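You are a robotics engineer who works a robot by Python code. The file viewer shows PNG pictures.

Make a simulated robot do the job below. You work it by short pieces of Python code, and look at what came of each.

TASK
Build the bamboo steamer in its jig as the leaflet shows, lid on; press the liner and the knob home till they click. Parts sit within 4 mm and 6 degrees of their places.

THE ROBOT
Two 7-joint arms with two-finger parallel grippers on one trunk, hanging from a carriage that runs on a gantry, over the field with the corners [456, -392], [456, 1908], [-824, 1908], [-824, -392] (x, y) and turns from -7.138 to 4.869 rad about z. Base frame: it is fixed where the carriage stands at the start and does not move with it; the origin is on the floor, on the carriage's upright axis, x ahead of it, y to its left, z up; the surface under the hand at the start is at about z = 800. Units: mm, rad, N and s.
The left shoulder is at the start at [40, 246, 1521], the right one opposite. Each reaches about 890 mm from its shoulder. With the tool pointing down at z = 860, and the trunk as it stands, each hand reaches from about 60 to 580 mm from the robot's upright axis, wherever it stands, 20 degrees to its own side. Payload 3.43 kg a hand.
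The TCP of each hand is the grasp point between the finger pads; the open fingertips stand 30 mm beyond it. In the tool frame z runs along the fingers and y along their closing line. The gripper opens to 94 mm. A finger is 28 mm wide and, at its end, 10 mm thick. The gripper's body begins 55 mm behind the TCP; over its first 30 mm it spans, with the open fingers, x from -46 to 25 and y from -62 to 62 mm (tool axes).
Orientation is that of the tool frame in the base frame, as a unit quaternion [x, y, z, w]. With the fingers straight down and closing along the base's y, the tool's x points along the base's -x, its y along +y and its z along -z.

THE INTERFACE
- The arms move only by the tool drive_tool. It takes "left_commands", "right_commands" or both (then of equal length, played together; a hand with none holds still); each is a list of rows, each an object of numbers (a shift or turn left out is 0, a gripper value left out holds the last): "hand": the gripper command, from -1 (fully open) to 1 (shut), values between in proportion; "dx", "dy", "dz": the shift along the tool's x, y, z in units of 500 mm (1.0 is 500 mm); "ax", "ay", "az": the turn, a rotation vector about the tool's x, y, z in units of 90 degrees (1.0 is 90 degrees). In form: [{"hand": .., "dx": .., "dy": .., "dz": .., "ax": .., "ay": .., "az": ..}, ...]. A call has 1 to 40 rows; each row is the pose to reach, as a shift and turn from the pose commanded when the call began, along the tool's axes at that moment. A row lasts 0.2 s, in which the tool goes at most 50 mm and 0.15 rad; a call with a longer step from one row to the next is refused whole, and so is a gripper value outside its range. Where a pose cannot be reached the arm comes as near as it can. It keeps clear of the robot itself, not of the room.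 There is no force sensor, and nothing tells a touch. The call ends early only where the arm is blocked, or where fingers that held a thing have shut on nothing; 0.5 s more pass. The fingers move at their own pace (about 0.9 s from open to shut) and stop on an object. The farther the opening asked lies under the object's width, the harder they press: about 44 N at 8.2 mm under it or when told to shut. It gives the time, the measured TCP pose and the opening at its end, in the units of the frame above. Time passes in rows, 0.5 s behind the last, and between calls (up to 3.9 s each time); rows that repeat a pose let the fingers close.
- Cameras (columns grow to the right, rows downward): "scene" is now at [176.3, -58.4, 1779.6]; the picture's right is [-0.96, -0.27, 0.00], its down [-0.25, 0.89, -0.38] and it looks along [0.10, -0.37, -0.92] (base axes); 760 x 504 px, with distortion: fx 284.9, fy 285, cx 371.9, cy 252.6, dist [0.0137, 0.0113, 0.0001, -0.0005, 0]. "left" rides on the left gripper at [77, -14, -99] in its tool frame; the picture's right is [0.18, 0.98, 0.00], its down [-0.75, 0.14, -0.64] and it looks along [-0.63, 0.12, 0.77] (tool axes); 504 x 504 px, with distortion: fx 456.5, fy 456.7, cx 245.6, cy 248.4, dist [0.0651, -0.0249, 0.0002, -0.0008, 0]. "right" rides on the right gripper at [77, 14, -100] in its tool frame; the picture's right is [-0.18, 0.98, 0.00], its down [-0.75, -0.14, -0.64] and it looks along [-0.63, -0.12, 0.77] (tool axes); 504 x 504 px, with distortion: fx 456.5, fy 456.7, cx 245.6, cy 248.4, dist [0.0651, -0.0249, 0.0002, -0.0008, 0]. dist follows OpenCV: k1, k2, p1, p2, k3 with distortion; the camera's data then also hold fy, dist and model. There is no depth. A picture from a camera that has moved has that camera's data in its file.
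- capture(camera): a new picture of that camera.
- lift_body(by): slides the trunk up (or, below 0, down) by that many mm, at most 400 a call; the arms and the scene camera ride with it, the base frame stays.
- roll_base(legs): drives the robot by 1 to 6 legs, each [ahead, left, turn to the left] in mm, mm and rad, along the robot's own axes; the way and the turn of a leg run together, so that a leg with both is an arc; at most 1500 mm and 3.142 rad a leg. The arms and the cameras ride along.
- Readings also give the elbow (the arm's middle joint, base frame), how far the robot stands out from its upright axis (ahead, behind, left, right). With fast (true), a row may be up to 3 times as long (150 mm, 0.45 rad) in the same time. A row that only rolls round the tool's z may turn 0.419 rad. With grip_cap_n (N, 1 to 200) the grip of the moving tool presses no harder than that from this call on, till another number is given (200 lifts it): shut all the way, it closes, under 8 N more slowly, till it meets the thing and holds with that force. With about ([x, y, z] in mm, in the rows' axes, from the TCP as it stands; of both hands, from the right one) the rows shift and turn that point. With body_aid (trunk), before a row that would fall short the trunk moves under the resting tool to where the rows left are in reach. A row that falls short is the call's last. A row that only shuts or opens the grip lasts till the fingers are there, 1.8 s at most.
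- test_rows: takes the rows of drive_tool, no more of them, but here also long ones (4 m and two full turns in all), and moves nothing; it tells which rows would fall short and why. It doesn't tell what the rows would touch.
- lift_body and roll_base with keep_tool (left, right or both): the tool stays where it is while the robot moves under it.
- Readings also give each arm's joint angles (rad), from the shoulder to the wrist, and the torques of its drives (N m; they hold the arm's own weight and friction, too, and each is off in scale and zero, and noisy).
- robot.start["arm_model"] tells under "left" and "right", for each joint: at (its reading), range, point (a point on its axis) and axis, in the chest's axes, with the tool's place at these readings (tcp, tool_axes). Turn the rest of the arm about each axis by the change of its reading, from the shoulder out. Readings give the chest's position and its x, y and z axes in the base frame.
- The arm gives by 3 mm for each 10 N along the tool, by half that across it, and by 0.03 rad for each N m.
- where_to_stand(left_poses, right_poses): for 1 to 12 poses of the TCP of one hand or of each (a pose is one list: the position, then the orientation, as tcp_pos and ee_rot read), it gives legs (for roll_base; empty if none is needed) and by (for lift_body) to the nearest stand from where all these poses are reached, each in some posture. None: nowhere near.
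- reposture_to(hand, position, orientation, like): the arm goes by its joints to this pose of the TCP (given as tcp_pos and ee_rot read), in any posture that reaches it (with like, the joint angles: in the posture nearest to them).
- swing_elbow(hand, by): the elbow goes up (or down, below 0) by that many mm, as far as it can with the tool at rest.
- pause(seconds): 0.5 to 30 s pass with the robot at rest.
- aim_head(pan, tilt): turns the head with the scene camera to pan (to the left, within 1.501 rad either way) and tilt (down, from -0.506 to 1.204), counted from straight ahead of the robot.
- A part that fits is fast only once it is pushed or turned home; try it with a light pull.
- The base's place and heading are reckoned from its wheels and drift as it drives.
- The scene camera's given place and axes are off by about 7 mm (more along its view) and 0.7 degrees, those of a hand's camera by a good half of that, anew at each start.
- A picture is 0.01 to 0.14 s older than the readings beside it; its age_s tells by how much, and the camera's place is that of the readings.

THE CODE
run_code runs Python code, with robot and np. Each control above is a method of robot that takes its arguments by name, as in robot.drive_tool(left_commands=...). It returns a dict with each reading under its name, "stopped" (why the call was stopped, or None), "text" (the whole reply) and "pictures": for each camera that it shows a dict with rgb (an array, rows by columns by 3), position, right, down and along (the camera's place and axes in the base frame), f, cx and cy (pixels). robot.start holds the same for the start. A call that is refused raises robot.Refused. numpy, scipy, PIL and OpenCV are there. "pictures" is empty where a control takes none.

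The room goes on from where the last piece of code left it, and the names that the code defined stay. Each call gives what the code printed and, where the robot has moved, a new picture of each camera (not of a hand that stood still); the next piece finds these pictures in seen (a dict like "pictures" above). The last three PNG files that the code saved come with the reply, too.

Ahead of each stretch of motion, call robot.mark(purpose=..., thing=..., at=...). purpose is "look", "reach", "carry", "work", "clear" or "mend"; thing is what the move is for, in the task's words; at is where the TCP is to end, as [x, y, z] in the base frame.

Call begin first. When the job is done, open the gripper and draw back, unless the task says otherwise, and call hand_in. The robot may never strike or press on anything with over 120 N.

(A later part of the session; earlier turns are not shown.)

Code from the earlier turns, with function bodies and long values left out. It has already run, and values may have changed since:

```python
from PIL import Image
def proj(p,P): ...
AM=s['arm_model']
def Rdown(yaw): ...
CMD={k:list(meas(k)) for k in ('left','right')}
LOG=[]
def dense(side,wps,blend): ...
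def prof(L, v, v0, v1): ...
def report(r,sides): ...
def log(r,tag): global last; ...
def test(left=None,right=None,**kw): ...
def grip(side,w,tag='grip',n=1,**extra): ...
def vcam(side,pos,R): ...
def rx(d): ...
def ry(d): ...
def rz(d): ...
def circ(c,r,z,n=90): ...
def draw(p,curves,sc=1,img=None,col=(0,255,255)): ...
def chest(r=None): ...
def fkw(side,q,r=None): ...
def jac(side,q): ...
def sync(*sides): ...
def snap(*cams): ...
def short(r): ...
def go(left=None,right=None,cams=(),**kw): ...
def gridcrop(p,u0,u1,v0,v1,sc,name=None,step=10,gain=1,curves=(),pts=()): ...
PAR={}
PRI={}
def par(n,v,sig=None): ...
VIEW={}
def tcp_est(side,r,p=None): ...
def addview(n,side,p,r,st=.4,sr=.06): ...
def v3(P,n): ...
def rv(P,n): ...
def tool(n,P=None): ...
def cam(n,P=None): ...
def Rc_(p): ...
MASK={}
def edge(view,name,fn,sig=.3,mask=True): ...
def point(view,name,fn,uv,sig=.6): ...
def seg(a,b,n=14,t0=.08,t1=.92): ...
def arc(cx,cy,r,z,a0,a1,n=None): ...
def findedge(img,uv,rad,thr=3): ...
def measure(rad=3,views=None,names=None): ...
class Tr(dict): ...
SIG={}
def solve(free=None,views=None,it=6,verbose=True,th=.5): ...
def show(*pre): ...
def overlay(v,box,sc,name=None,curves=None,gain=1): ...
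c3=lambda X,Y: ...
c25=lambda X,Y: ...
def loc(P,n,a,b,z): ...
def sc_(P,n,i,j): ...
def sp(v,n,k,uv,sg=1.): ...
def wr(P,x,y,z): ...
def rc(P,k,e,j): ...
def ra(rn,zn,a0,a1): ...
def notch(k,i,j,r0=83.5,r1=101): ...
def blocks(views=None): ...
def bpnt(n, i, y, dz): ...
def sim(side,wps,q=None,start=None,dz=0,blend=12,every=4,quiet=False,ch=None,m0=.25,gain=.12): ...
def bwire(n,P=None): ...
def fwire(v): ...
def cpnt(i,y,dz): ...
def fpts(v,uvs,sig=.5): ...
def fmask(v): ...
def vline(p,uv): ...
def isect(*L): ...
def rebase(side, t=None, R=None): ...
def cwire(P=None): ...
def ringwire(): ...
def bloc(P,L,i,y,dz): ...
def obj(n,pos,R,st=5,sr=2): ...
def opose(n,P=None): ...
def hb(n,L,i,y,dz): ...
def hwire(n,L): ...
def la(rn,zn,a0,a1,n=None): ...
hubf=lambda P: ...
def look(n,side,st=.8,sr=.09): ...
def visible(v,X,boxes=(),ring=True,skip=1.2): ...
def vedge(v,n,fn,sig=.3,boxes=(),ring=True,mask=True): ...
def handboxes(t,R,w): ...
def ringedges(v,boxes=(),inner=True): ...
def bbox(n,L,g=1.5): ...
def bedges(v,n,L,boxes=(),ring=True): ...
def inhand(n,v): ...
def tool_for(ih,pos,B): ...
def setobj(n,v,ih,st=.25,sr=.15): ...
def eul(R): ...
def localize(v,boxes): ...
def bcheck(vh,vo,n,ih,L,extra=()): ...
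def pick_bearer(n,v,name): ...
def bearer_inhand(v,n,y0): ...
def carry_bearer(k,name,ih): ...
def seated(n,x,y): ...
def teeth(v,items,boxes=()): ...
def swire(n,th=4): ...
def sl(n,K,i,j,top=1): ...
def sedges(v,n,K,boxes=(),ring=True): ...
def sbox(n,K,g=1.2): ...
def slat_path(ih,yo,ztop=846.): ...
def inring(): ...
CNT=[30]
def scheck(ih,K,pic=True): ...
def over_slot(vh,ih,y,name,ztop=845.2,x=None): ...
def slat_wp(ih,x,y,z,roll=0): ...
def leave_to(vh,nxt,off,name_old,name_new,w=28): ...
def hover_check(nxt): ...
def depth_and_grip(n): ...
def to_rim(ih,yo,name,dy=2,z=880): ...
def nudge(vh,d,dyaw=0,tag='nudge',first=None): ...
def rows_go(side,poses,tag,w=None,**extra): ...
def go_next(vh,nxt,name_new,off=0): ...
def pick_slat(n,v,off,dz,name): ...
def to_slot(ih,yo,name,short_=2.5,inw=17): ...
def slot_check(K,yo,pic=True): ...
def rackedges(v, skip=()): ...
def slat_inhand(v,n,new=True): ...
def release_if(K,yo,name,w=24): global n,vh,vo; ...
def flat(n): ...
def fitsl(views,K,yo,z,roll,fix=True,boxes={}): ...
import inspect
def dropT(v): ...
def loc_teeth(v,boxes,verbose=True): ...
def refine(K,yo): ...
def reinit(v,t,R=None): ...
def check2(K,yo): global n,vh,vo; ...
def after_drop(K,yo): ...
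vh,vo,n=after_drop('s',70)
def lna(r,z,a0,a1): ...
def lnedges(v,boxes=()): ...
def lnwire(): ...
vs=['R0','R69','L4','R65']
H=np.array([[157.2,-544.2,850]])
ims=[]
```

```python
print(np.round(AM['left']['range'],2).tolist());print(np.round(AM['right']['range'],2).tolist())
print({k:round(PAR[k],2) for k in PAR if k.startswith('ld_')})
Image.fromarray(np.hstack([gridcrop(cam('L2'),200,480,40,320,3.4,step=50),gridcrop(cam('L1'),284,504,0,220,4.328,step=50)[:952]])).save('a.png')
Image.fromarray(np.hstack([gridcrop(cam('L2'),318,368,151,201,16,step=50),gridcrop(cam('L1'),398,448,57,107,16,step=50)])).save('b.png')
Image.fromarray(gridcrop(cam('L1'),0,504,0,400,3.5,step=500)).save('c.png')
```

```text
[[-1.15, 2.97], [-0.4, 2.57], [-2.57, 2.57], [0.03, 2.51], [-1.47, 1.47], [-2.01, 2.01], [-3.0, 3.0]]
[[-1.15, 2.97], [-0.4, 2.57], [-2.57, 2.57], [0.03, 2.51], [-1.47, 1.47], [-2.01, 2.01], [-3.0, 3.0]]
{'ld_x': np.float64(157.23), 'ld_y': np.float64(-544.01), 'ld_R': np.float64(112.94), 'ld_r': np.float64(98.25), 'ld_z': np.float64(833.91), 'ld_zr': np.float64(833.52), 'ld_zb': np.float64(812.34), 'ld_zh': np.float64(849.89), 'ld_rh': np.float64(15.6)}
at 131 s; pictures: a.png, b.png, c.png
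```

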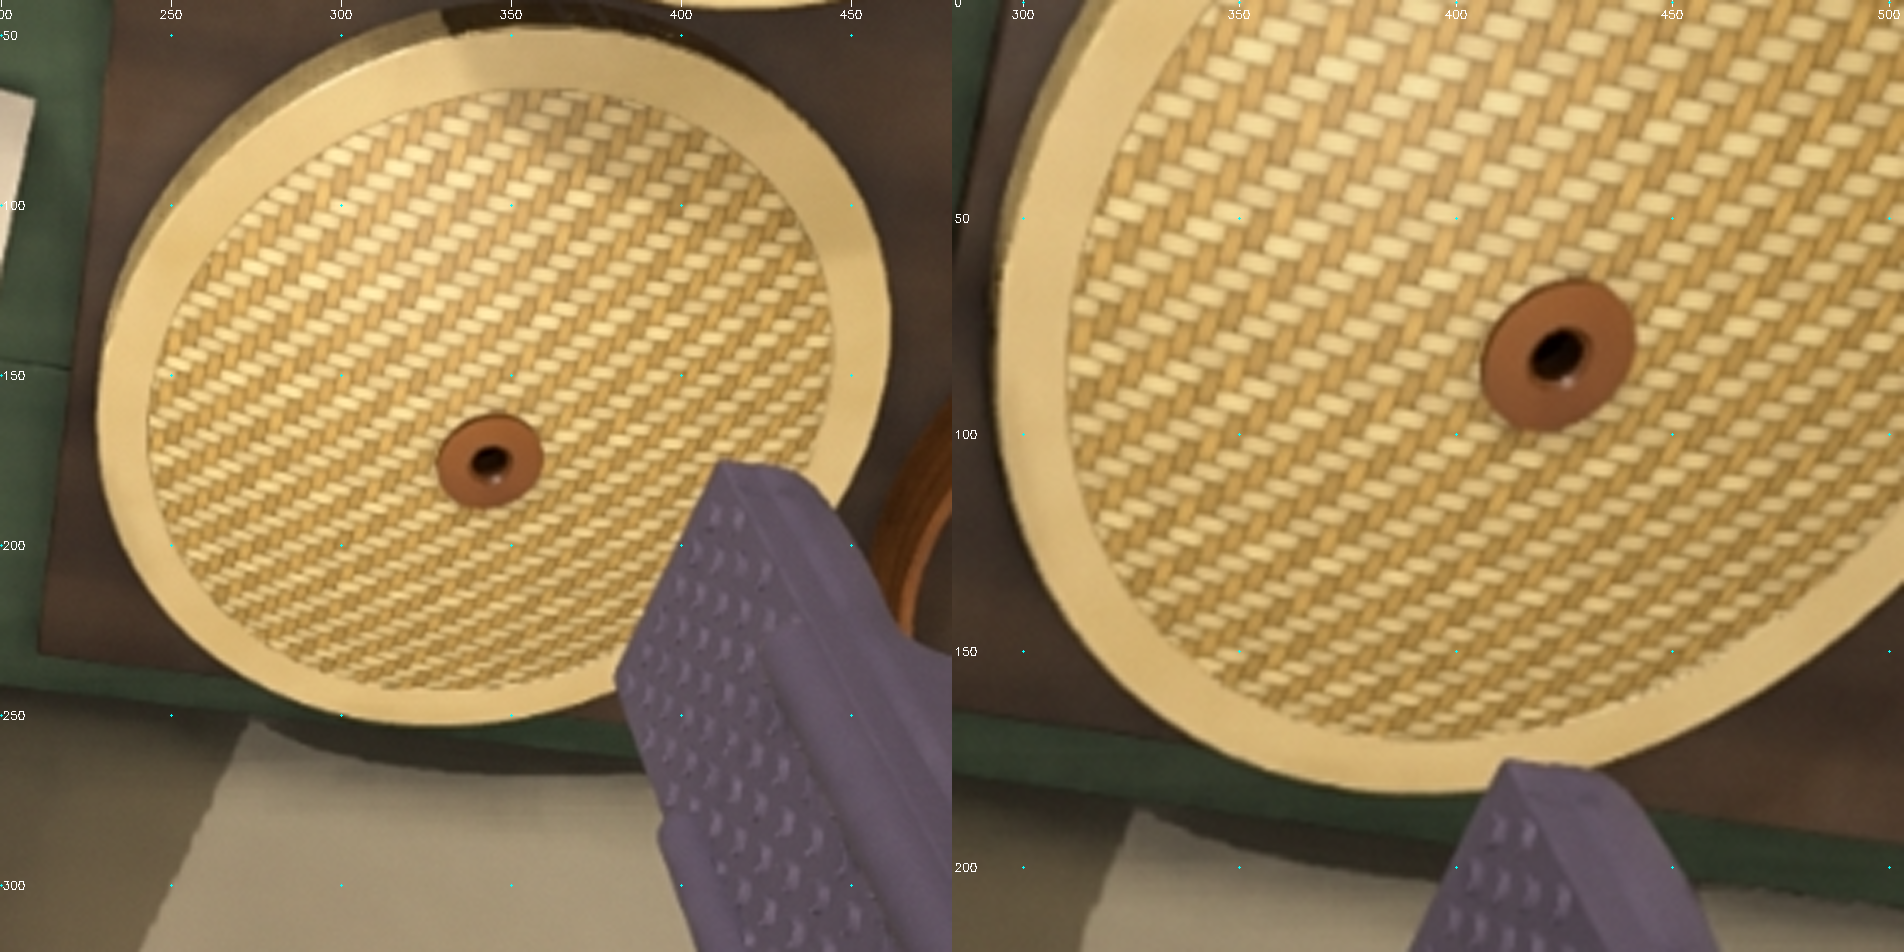

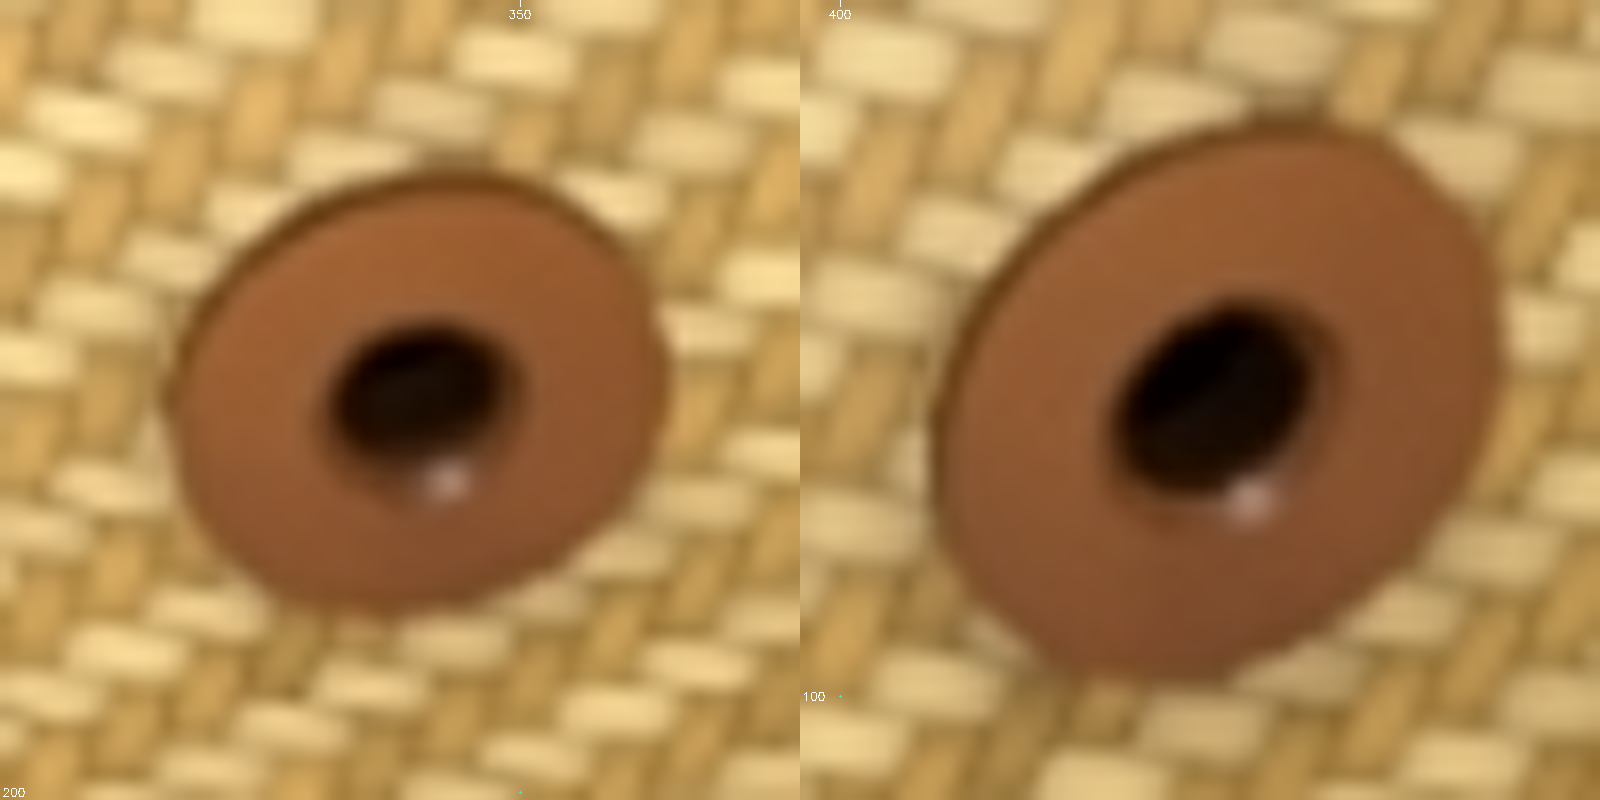

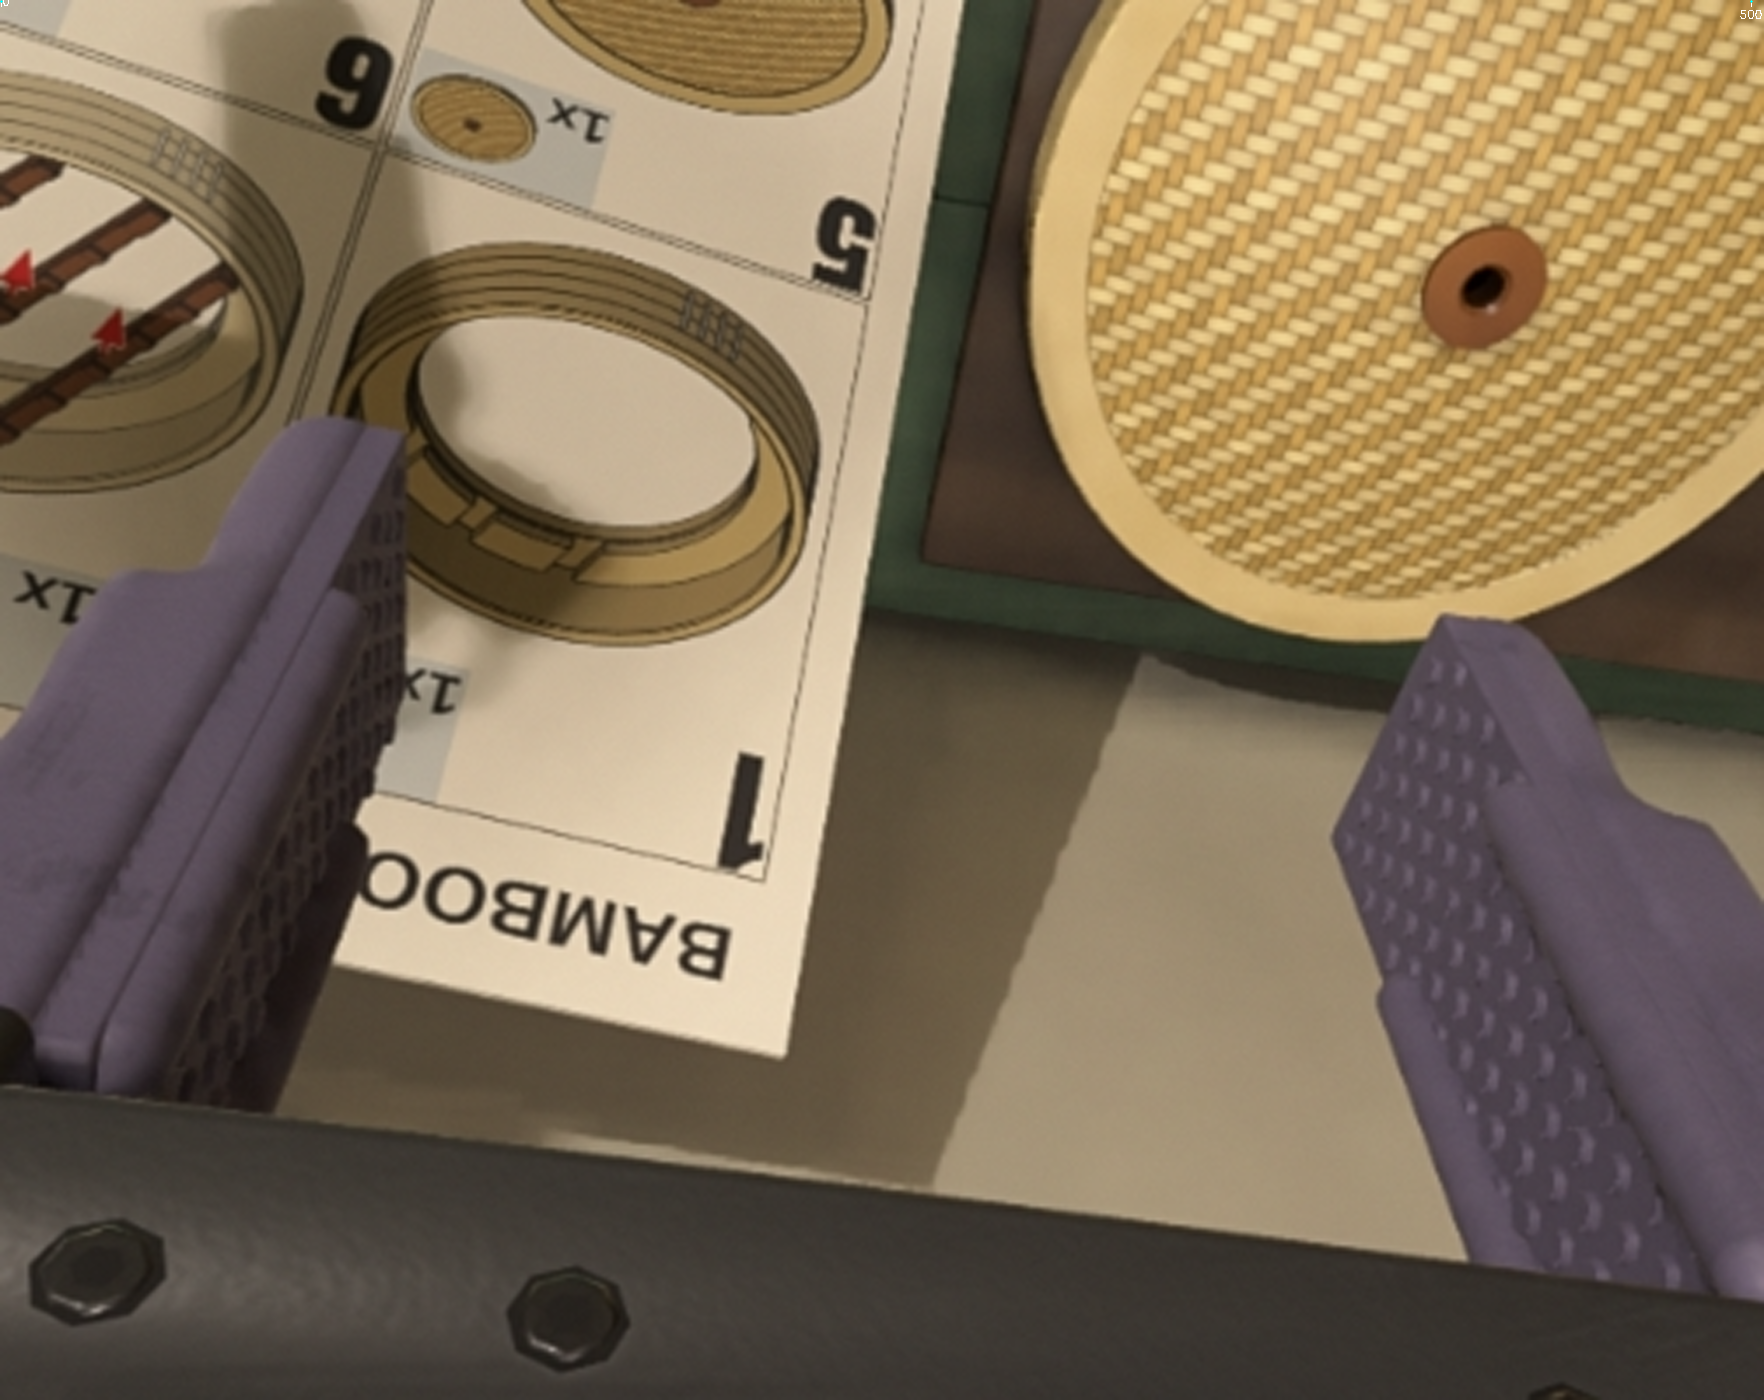

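```python
rebase('left',*tool(vh));p0=CMD['left'][0]
RM=97.6
g=np.array([PAR['ln_x'],PAR['ln_y']+RM,858.])
W1=[(p0+[0,0,10],),(p0+[0,-10,46],),(p0+[14,-24,52],),(g+[-30,28,55],Rdown(-90),26),(g+[0,0,25],),(g,)]
q1=sim('left',W1,blend=8)
RC=np.array([PAR['rg_x'],PAR['rg_y'],0])
def lpose(c,yaw,z): return (np.array([c[0],c[1],z])+rz(yaw)@[0,RM,0],Rdown(-90+yaw))
C0=np.array([PAR['ln_x'],PAR['ln_y'],0])
W2=[(g+[0,0,30],)]+[lpose(C0+(RC-C0)*f,-90*f,z) for f,z in ((.05,915),(.25,935),(.5,938),(.75,938),(.97,934),(1,924))]
q2=sim('left',W2,q=q1,start=(g,Rdown(-90)),blend=8)
print(test(left=W1,blend=8) if 'test' in globals() else '')
```

```text
[ 158. -237.  872.] [ 0.15  0.48 -1.02  1.58 -0.85 -1.06  0.29] margin 0.61 j5 elbow [ 429.  -95. 1215.]
[ 181. -269.  923.] [ 0.13  0.48 -0.8   1.68 -1.22 -1.12  0.46] margin 0.24 j5 elbow [ 430.  -95. 1216.]
[ 242. -321.  920.] [ 0.2   0.56 -0.73  1.58 -1.21 -0.98  0.34] margin 0.26 j5 elbow [ 456. -115. 1234.]
[ 303. -372.  917.] [ 0.28  0.61 -0.69  1.43 -1.18 -0.86  0.19] margin 0.29 j5 elbow [ 472. -138. 1251.]
[ 364. -424.  912.] [ 0.4   0.63 -0.68  1.2  -1.14 -0.75  0.  ] margin 0.33 j5 elbow [ 476. -167. 1267.]
[ 396. -454.  858.] [ 0.51  0.52 -0.75  0.8  -0.93 -0.62 -0.3 ] margin 0.54 j5 elbow [ 443. -202. 1268.]
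  worst margin 0.24 j5 err 0.0 smin 0.061 [ 0.51  0.52 -0.75  0.8  -0.93 -0.62 -0.3 ] elbow [ 443. -202. 1268.]
[ 396. -454.  858.] [ 0.51  0.52 -0.75  0.8  -0.93 -0.62 -0.3 ] margin 0.54 j5 elbow [ 443. -202. 1268.]
[ 389. -434.  919.] [ 0.44  0.66 -0.71  1.17 -1.15 -0.69 -0.16] margin 0.32 j5 elbow [ 485. -174. 1279.]
[ 375. -402.  934.] [ 0.38  0.74 -0.74  1.36 -1.19 -0.69 -0.23] margin 0.28 j5 elbow [ 505. -156. 1285.]
[ 358. -377.  937.] [ 0.36  0.78 -0.8   1.47 -1.19 -0.7  -0.37] margin 0.28 j5 elbow [ 514. -146. 1288.]
[ 339. -354.  938.] [ 0.35  0.8  -0.86  1.56 -1.18 -0.72 -0.52] margin 0.29 j5 elbow [ 519. -141. 1290.]
[ 315. -336.  938.] [ 0.35  0.79 -0.92  1.63 -1.17 -0.74 -0.68] margin 0.30 j5 elbow [ 517. -141. 1288.]
[ 286. -321.  936.] [ 0.37  0.76 -0.99  1.67 -1.17 -0.78 -0.84] margin 0.30 j5 elbow [ 509. -146. 1283.]
[ 256. -307.  924.] [ 0.39  0.71 -1.07  1.66 -1.13 -0.82 -1.03] margin 0.34 j5 elbow [ 494. -152. 1273.]
  worst margin 0.27 j5 err 0.0 smin 0.077 [ 0.39  0.71 -1.07  1.66 -1.13 -0.82 -1.03] elbow [ 494. -152. 1273.]
11 rows
every row is in reach
None
at 131 s; pictures: scene
```

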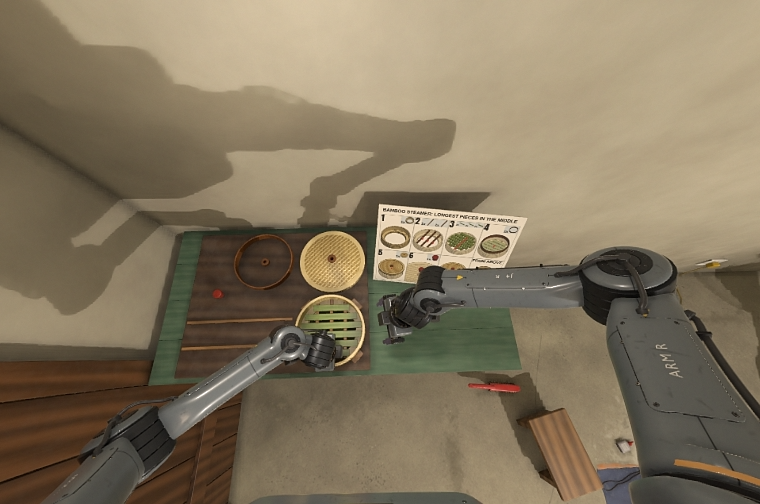

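```python
W1=[(p0+[0,0,10],),(p0+[0,-10,46],),(p0+[14,-24,52],),(g+[-30,28,55],),(g+[0,0,25],),(g,)]
robot.mark(purpose='reach',thing='the liner',at=g.tolist())
go(left=W1,blend=8,v0=14,v1=8,tag='at liner')
```

```text
left tcp [ 396.  -454.5  860.9] err [-0.4 -0.7  2.9] rot err deg [-0.04 -0.03 -0.05] w 23.7 
   q [0.515, 0.531, -0.759, 0.81, -0.941, -0.613, -0.29] tau [14.48, 7.28, 4.01, 2.68, -0.4, -0.18, 0.01] elbow [443.5, -200.9, 1268.5]
t 133.5 chest [50.8, 16.0, 1521.6] stopped None
LOG 76 at liner []
at 133 s; pictures: scene, left
```

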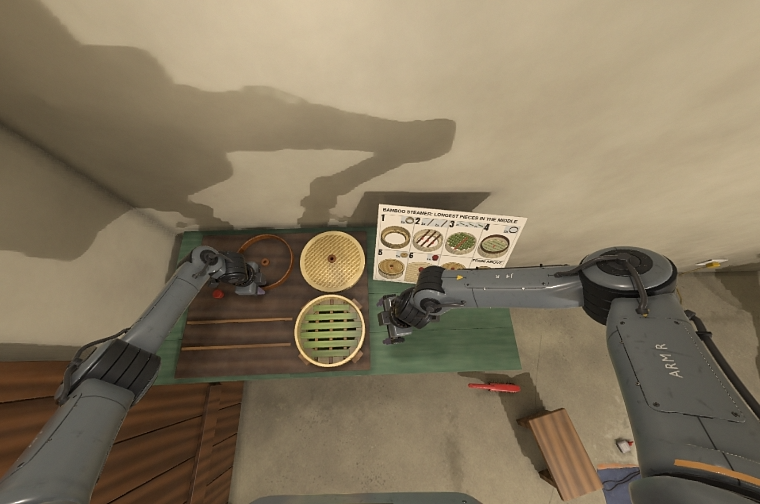

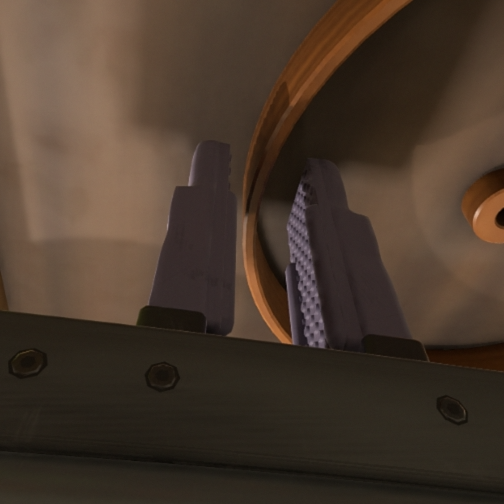

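```python
CNT[0]+=1;vh,vo='L%d'%CNT[0],'R%d'%CNT[0]
look(vh,'left');look(vo,'right');localize(vo,inring())
Image.fromarray(np.hstack([overlay(vh,(0,504,0,380),2,curves=lnwire(),gain=1.2),gridcrop(cam(vo),115,425,160,350,4,step=50)])).save('a.png')
```

```text
L70 tcp by picture [ 396.76 -453.72  861.41] last [ 395.88 -455.15  861.42]
R70 tcp by picture [ -14.78 -312.51  965.66] last [ -15.29 -312.64  965.5 ]
median abs 0.1 n 68 bad: []
at 133 s; pictures: none, as the robot has not moved
```

```python
Image.fromarray(overlay(vh,(120,504,0,380),3,curves=lnwire(),gain=1.3)).save('a.png');Image.fromarray(gridcrop(cam(vo),115,425,160,350,4,step=50)).save('b.png')
```

```text
at 133 s; pictures: a.png, b.png
```

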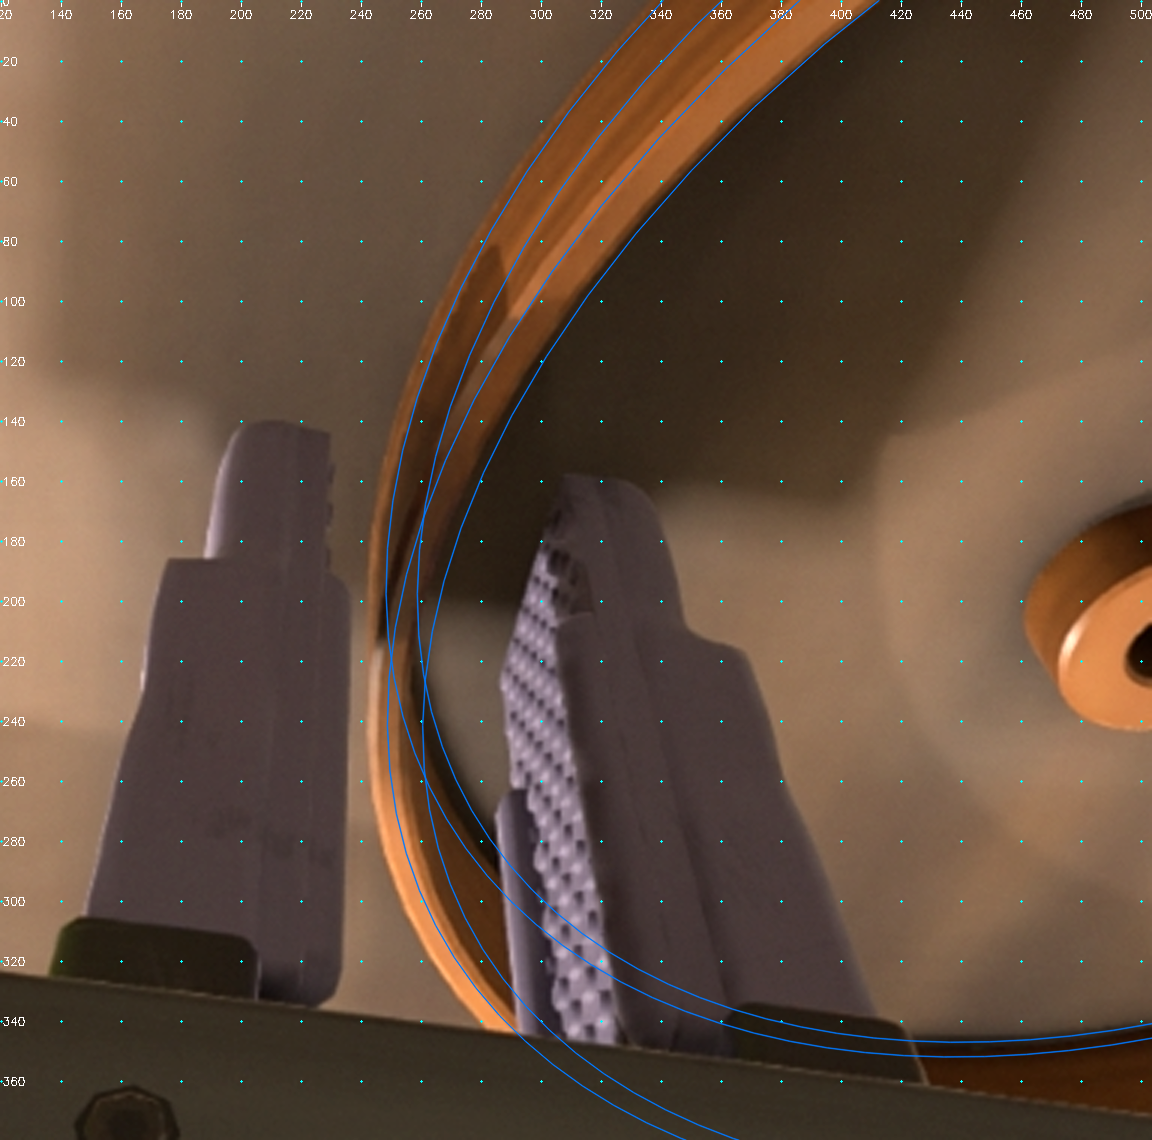

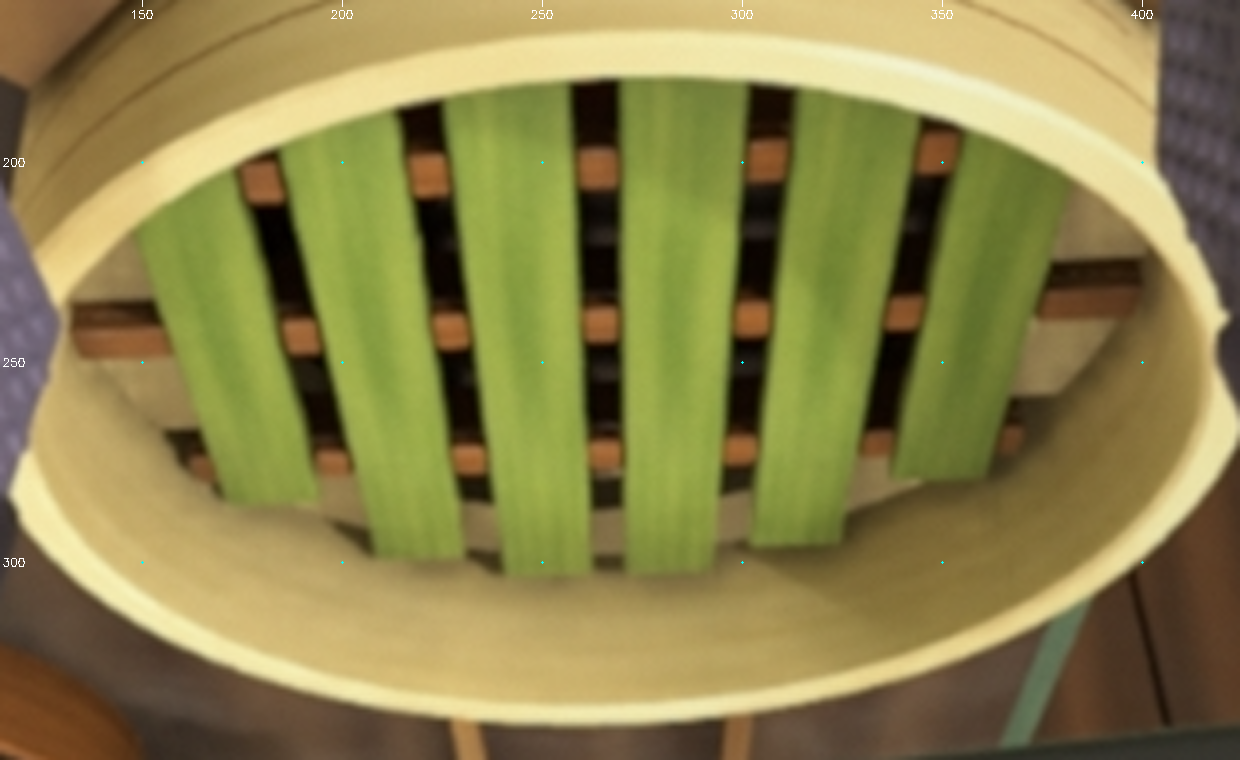

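```python
PAR[vh+'_ty']=-1.7
lnedges(vh)
c=cam(vh)['position'];print(np.degrees(np.arctan2(c[1]-PAR['ln_y'],c[0]-PAR['ln_x'])),np.hypot(c[1]-PAR['ln_y'],c[0]-PAR['ln_x']))
vs=['R0','R69','L4','R65',vh]
for rad in (4,3,2): measure(rad,vs,['ln']);solve(free=['ln_',vh+'_','R0_','L4_'],views=vs,th=1)
print({k:(round(PAR[k],2),round(SIG[k],2)) for k in PAR if k.startswith('ln_')},tool(vh)[0],eul(tool(vh)[1]@Rdown(-90).T))
Image.fromarray(overlay(vh,(120,504,0,380),3,gain=1.3)).save('a.png')
Image.fromarray(gridcrop(cam(vh),260,420,0,130,8,step=500,gain=1.5)).save('b.png')
```

```text
55.1125118317922 141.1846595616708
median abs 0.15 n 1082 bad: [('R65', 'TR65Att2#0', 1.3), ('R65', 'TR65Ctt-3#0', 1.0), ('R69', 'lnit#0', 2.7), ('L4', 'lnob#0', 1.1), ('L70', 'lnib#0', 2.4), ('L4', 's6c0', 1.2)]
median abs 0.15 n 1086 bad: [('R65', 'TR65Att2#0', 1.3), ('R65', 'TR65Ctt-3#0', 1.0), ('L4', 'lnob#0', 1.1), ('L70', 'lnib#0', 1.3), ('L4', 's6c0', 1.2)]
median abs 0.15 n 1090 bad: [('R65', 'TR65Att2#0', 1.3), ('R65', 'TR65Ctt-3#0', 1.0), ('L4', 's6c0', 1.2)]
{'ln_x': (np.float64(395.93), np.float64(0.29)), 'ln_y': (np.float64(-550.83), np.float64(0.33)), 'ln_Ro': (np.float64(99.75), np.float64(0.22)), 'ln_Ri': (np.float64(95.32), np.float64(0.19)), 'ln_zt': (np.float64(837.3), np.float64(0.33)), 'ln_zb': (np.float64(809.48), np.float64(0.25))} [ 397.61 -455.18  860.86] [-0.22  0.49 -0.35]
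at 133 s; pictures: a.png, b.png
```

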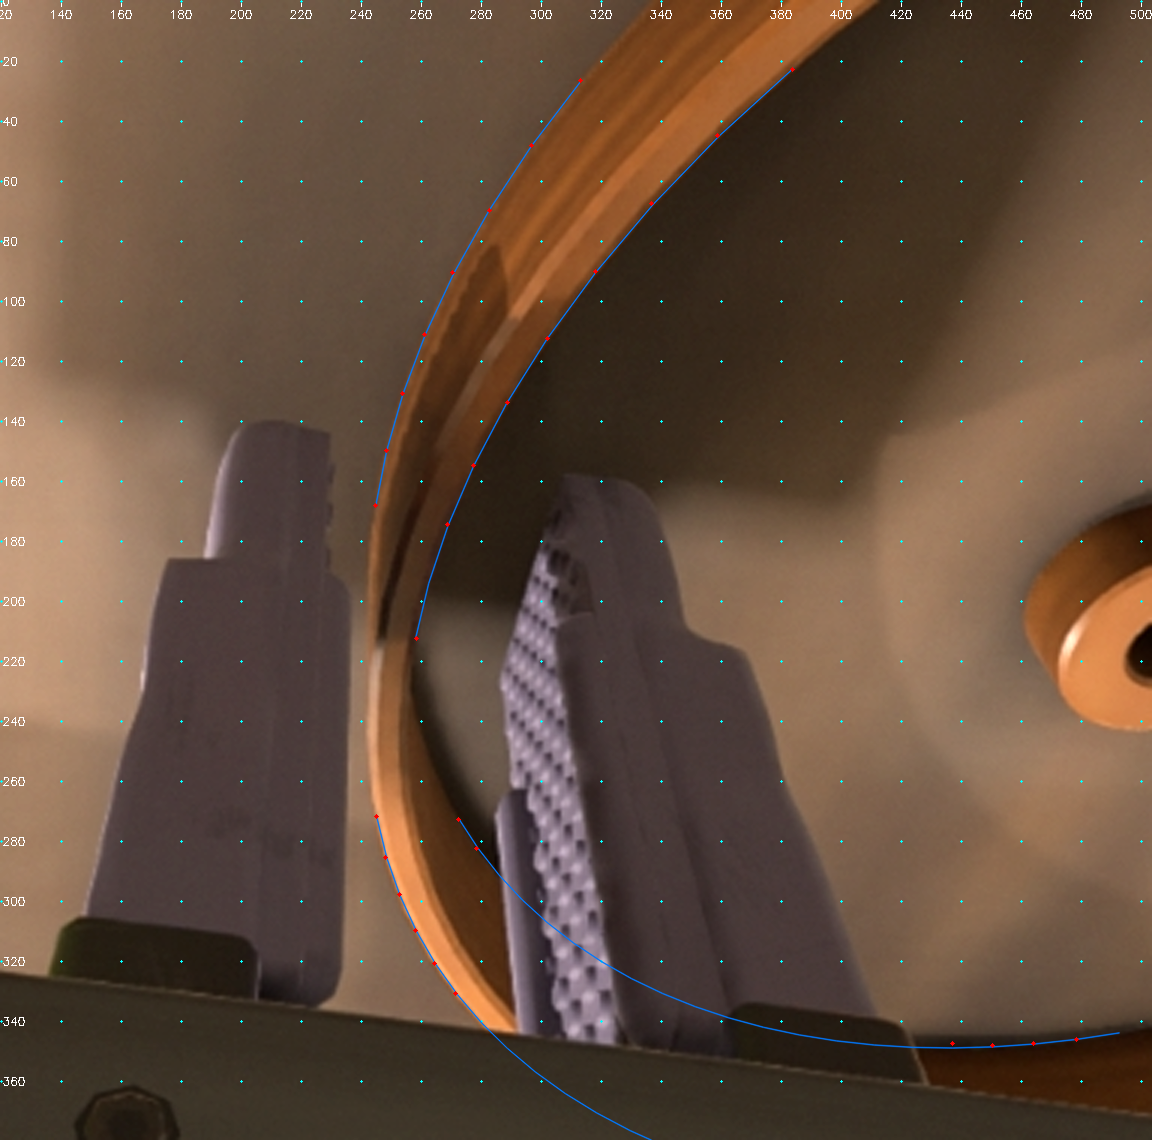

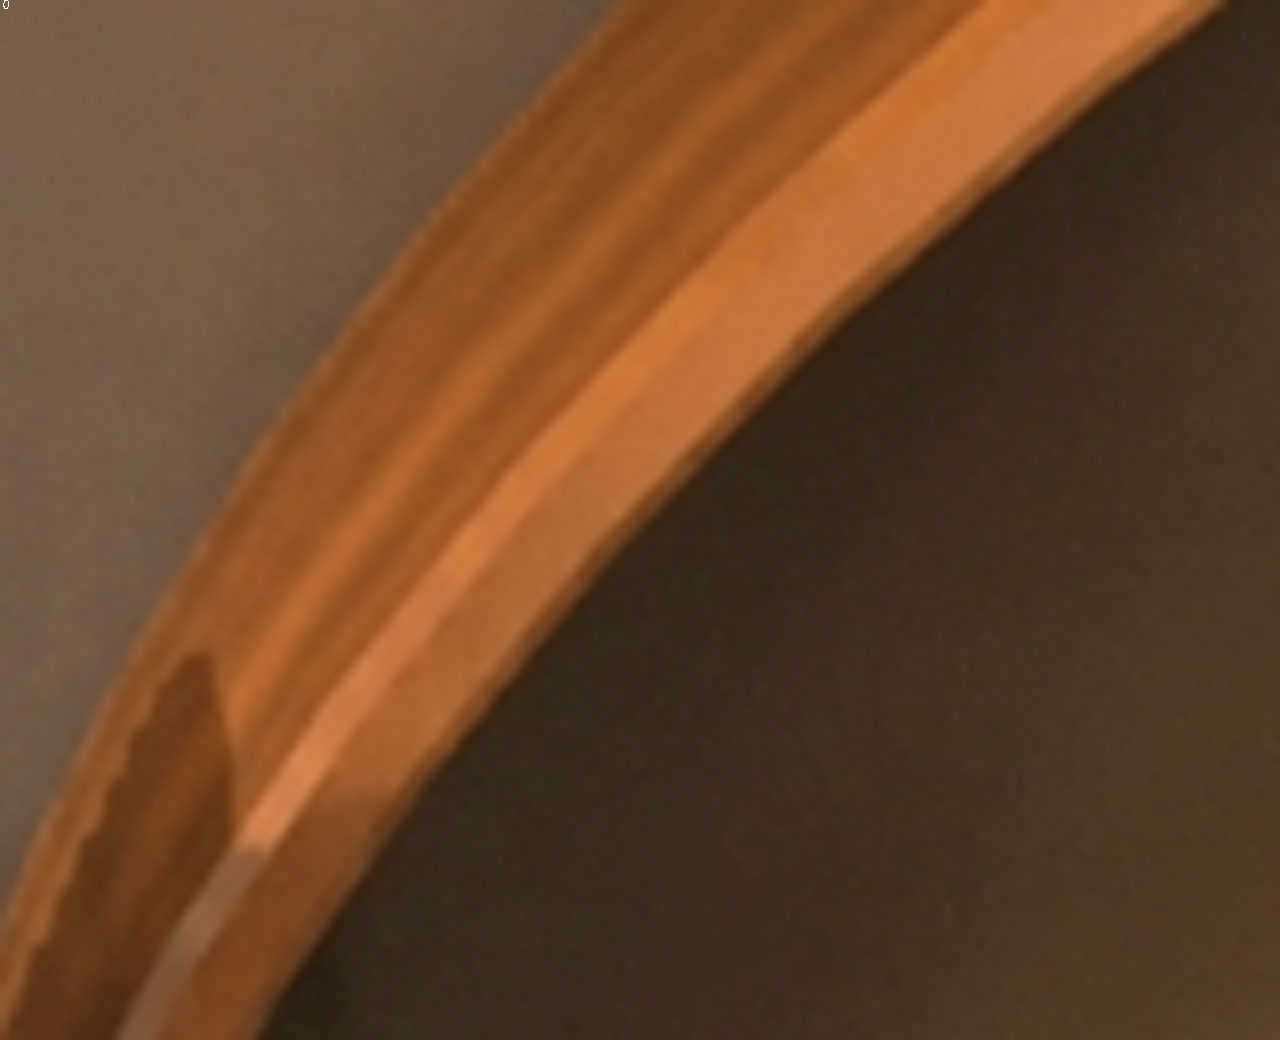

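```python
rebase('left',tool(vh)[0],VIEW[vh]['R']);p0,R0c=CMD['left']
robot.mark(purpose='reach',thing='the liner',at=(p0+[-1,1.6,-1.2]).tolist())
rows_go('left',[(p0+[-1,1.6,-1.2],R0c)]*2,'grip liner',w=0)
```

```text
left tcp [ 395.2 -453.7  860.1] err [-1.4 -0.1  0.4] rot err deg [-0.04 -0.15  0.02] w 4.8 
   q [0.513, 0.531, -0.761, 0.812, -0.937, -0.613, -0.29] tau [14.56, 7.48, 4.46, 2.3, -0.54, -0.12, -0.05] elbow [444.1, -198.7, 1269.9]
t 134.0 chest [50.7, 16.1, 1521.6] stopped None
LOG 77 grip liner []
at 134 s; pictures: scene, left
```

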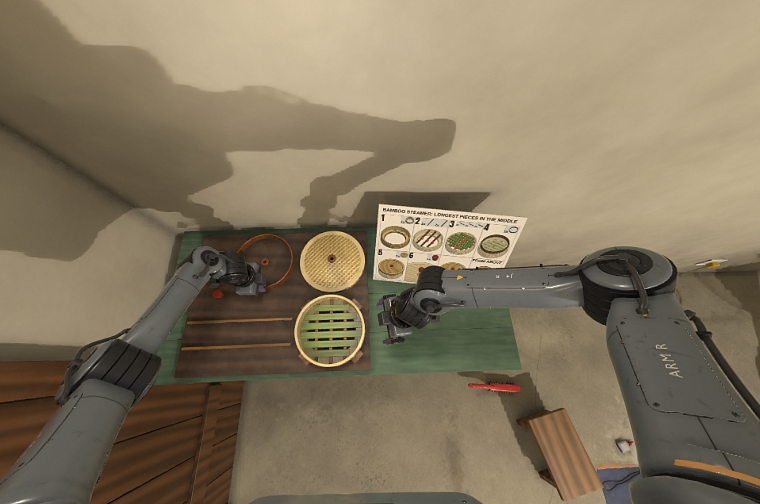

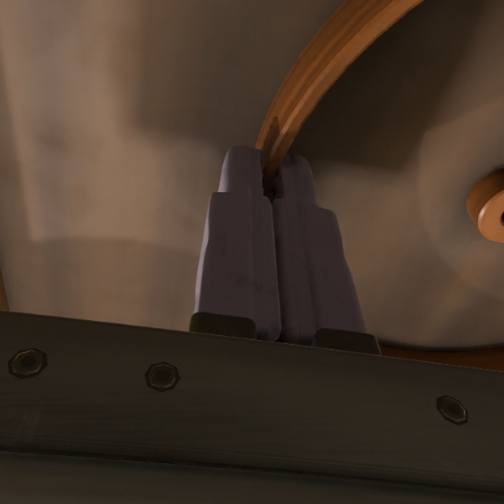

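```python
CNT[0]+=1;vh,vo='L%d'%CNT[0],'R%d'%CNT[0]
look(vh,'left');look(vo,'right');localize(vo,inring())
Image.fromarray(overlay(vh,(120,504,0,380),3,curves=lnwire(),gain=1.3)).save('a.png');Image.fromarray(overlay(vo,(80,180,300,400),7,curves=lnwire())).save('b.png')
```

```text
L71 tcp by picture [ 394.96 -453.99  860.96] last [ 395.17 -454.42  860.57]
R71 tcp by picture [ -14.88 -312.41  965.66] last [ -15.47 -312.51  965.49]
median abs 0.1 n 68 bad: []
at 134 s; pictures: a.png, b.png
```

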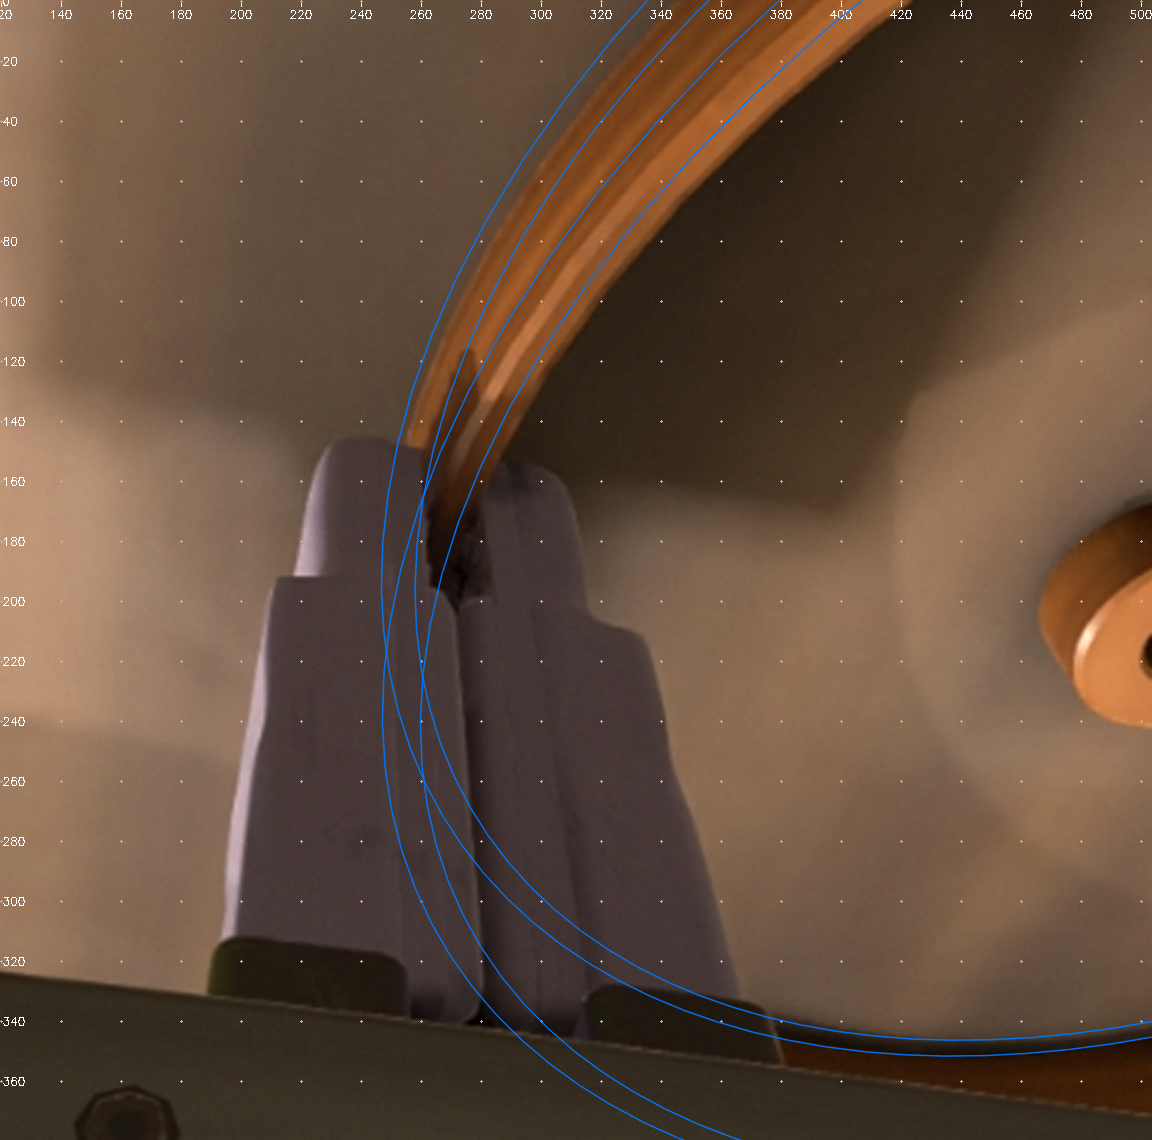

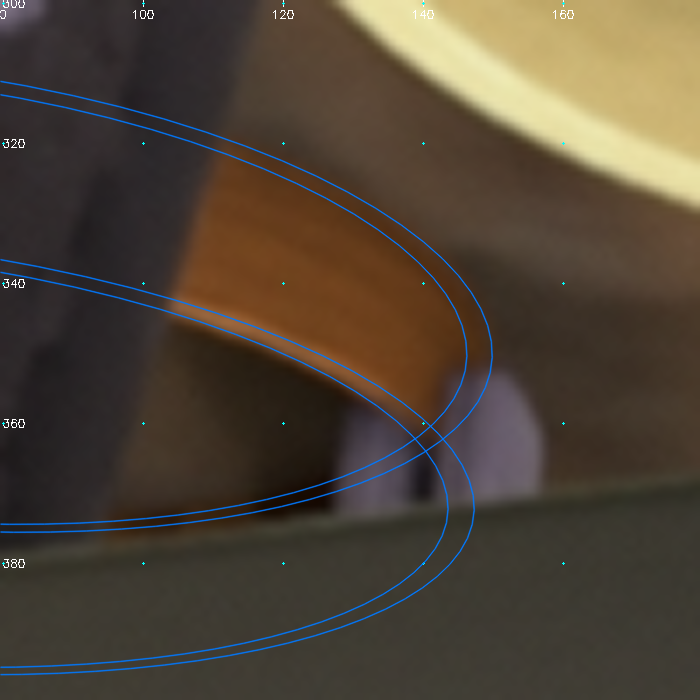

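```python
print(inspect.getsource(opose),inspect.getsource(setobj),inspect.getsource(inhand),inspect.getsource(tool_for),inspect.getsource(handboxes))
par('li_Ro',99.6,.2);par('li_Ri',95.4,.2);par('li_h',27.8,.4)
def oarc(n,r,z,a0,a1,k=None):
    def f(P):
        t,R=opose(n,P);return t+arc(0,0,P[r] if isinstance(r,str) else r,P[z] if isinstance(z,str) else z,a0,a1,k)@R.T
    return f
def liedges(v,n,boxes=(),which='abcd',step=2.5):
    t,R=opose(n);c=R.T@(cam(v)['position']-t);a=np.degrees(np.arctan2(c[1],c[0]));D=np.hypot(*c[:2]);h=np.degrees(np.arccos(min(99/D,1)));N=lambda d:int(d/step)
    if D>105:
        if 'a' in which: vedge(v,n+'ob',oarc(n,'li_Ro',0,a-h+6,a+h-6,N(2*h)),.5,boxes)
        if 'b' in which: vedge(v,n+'it',oarc(n,'li_Ri','li_h',a-h+6,a+h-6,N(2*h)),.4,boxes)
    if 'c' in which: vedge(v,n+'ot',oarc(n,'li_Ro','li_h',a+h+8,a+360-h-8,N(360-2*h)),.4,boxes)
    if 'd' in which: vedge(v,n+'ib',oarc(n,'li_Ri',0,a+h+25,a+360-h-25,N(310-2*h)),.5,boxes)
def liwire(n): return [oarc(n,r,z,0,360)(PAR) for r in ('li_Ro','li_Ri') for z in (0,'li_h')]
reinit(vh,tool('L70')[0]+[-.8,1.2,-.8])
obj('lg',[395.9,-551.8,809.5],np.eye(3),3,.15);PRI['lg_tz']=(809.5,.2)
liedges(vh,'lg');liedges(vo,'lg',handboxes(*tool(vh),5))
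for rad in (5,3,2): measure(rad,[vh,vo],['lg']);solve(free=['lg_',vh+'_'],views=[vh,vo],th=1)
print(opose('lg')[0],eul(opose('lg')[1]),tool(vh)[0]);IH=inhand('lg',vh);print(IH[0],eul(Rdown(-90)@IH[1]))
Image.fromarray(overlay(vh,(120,504,0,380),2,gain=1.3)).save('a.png')
```

```text
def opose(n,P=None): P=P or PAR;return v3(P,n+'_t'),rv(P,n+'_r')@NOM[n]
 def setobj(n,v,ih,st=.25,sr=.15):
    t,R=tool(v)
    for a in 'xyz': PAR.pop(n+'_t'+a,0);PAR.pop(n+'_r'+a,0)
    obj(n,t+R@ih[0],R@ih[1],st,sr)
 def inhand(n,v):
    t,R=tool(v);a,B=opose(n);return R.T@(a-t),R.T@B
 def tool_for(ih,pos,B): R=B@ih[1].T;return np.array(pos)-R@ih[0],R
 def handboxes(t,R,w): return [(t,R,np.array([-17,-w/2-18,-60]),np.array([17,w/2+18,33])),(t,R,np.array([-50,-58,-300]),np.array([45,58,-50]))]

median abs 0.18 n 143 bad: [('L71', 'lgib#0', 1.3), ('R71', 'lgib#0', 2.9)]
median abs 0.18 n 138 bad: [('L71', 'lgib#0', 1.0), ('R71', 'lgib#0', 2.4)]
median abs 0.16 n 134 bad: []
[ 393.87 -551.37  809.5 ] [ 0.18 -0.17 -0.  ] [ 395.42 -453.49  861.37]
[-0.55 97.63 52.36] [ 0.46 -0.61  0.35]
at 134 s; pictures: a.png
```

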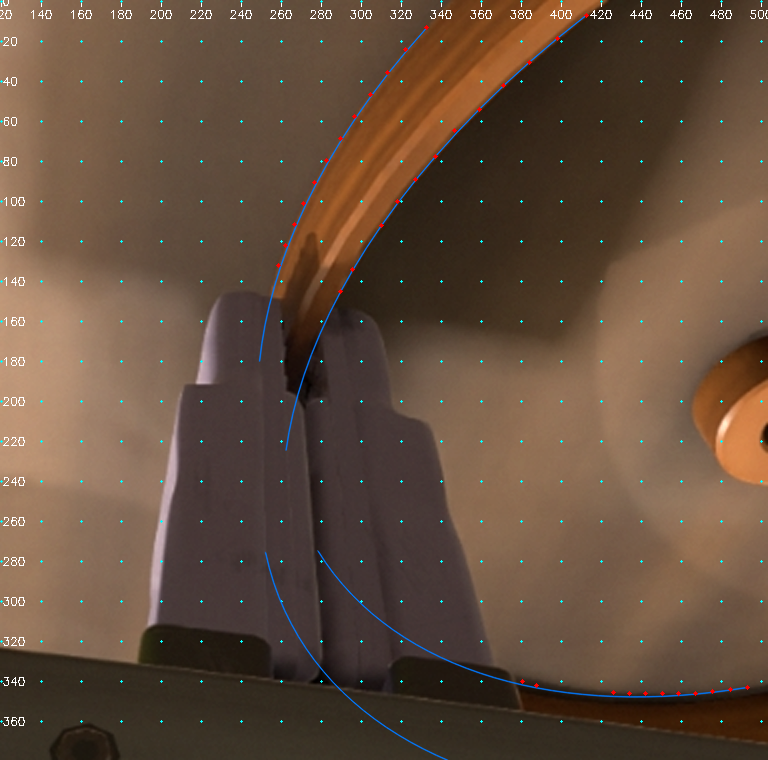

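```python
rebase('left',np.array([395.6,-453.9,860.7]),VIEW[vh]['R']);p0=CMD['left'][0];C0=np.array([395.6,-551.5,0])
W2=[(p0+[0,0,32],)]+[lpose(C0+(RC+[1.,0,0]-C0)*f,-90*a,z) for f,a,z in ((.05,.03,920),(.25,.25,940),(.5,.52,944),(.75,.79,944),(.95,1,942),(1,1,929.5))]
sim('left',W2,blend=8,quiet=True)
robot.mark(purpose='carry',thing='the liner',at=[255.6,-306.9,902])
go(left=W2,blend=8,v=40,v0=10,v1=6,tag='liner over ring')
```

```text
worst margin 0.26 j5 err 0.0 smin 0.079 [ 0.39  0.72 -1.07  1.67 -1.15 -0.82 -1.01] elbow [ 496. -152. 1274.]
left tcp [ 253.9 -304.4  927.7] err [-2.7  2.5 -1.8] rot err deg [-0.16 -0.32  0.24] w 4.3 
   q [0.382, 0.712, -1.066, 1.676, -1.15, -0.834, -1.002] tau [9.81, 5.27, 5.11, 4.34, -0.43, -0.12, 0.01] elbow [496.3, -150.0, 1271.8]
t 138.3 chest [50.8, 16.4, 1520.5] stopped None
LOG 78 liner over ring []
at 138 s; pictures: scene, left
```

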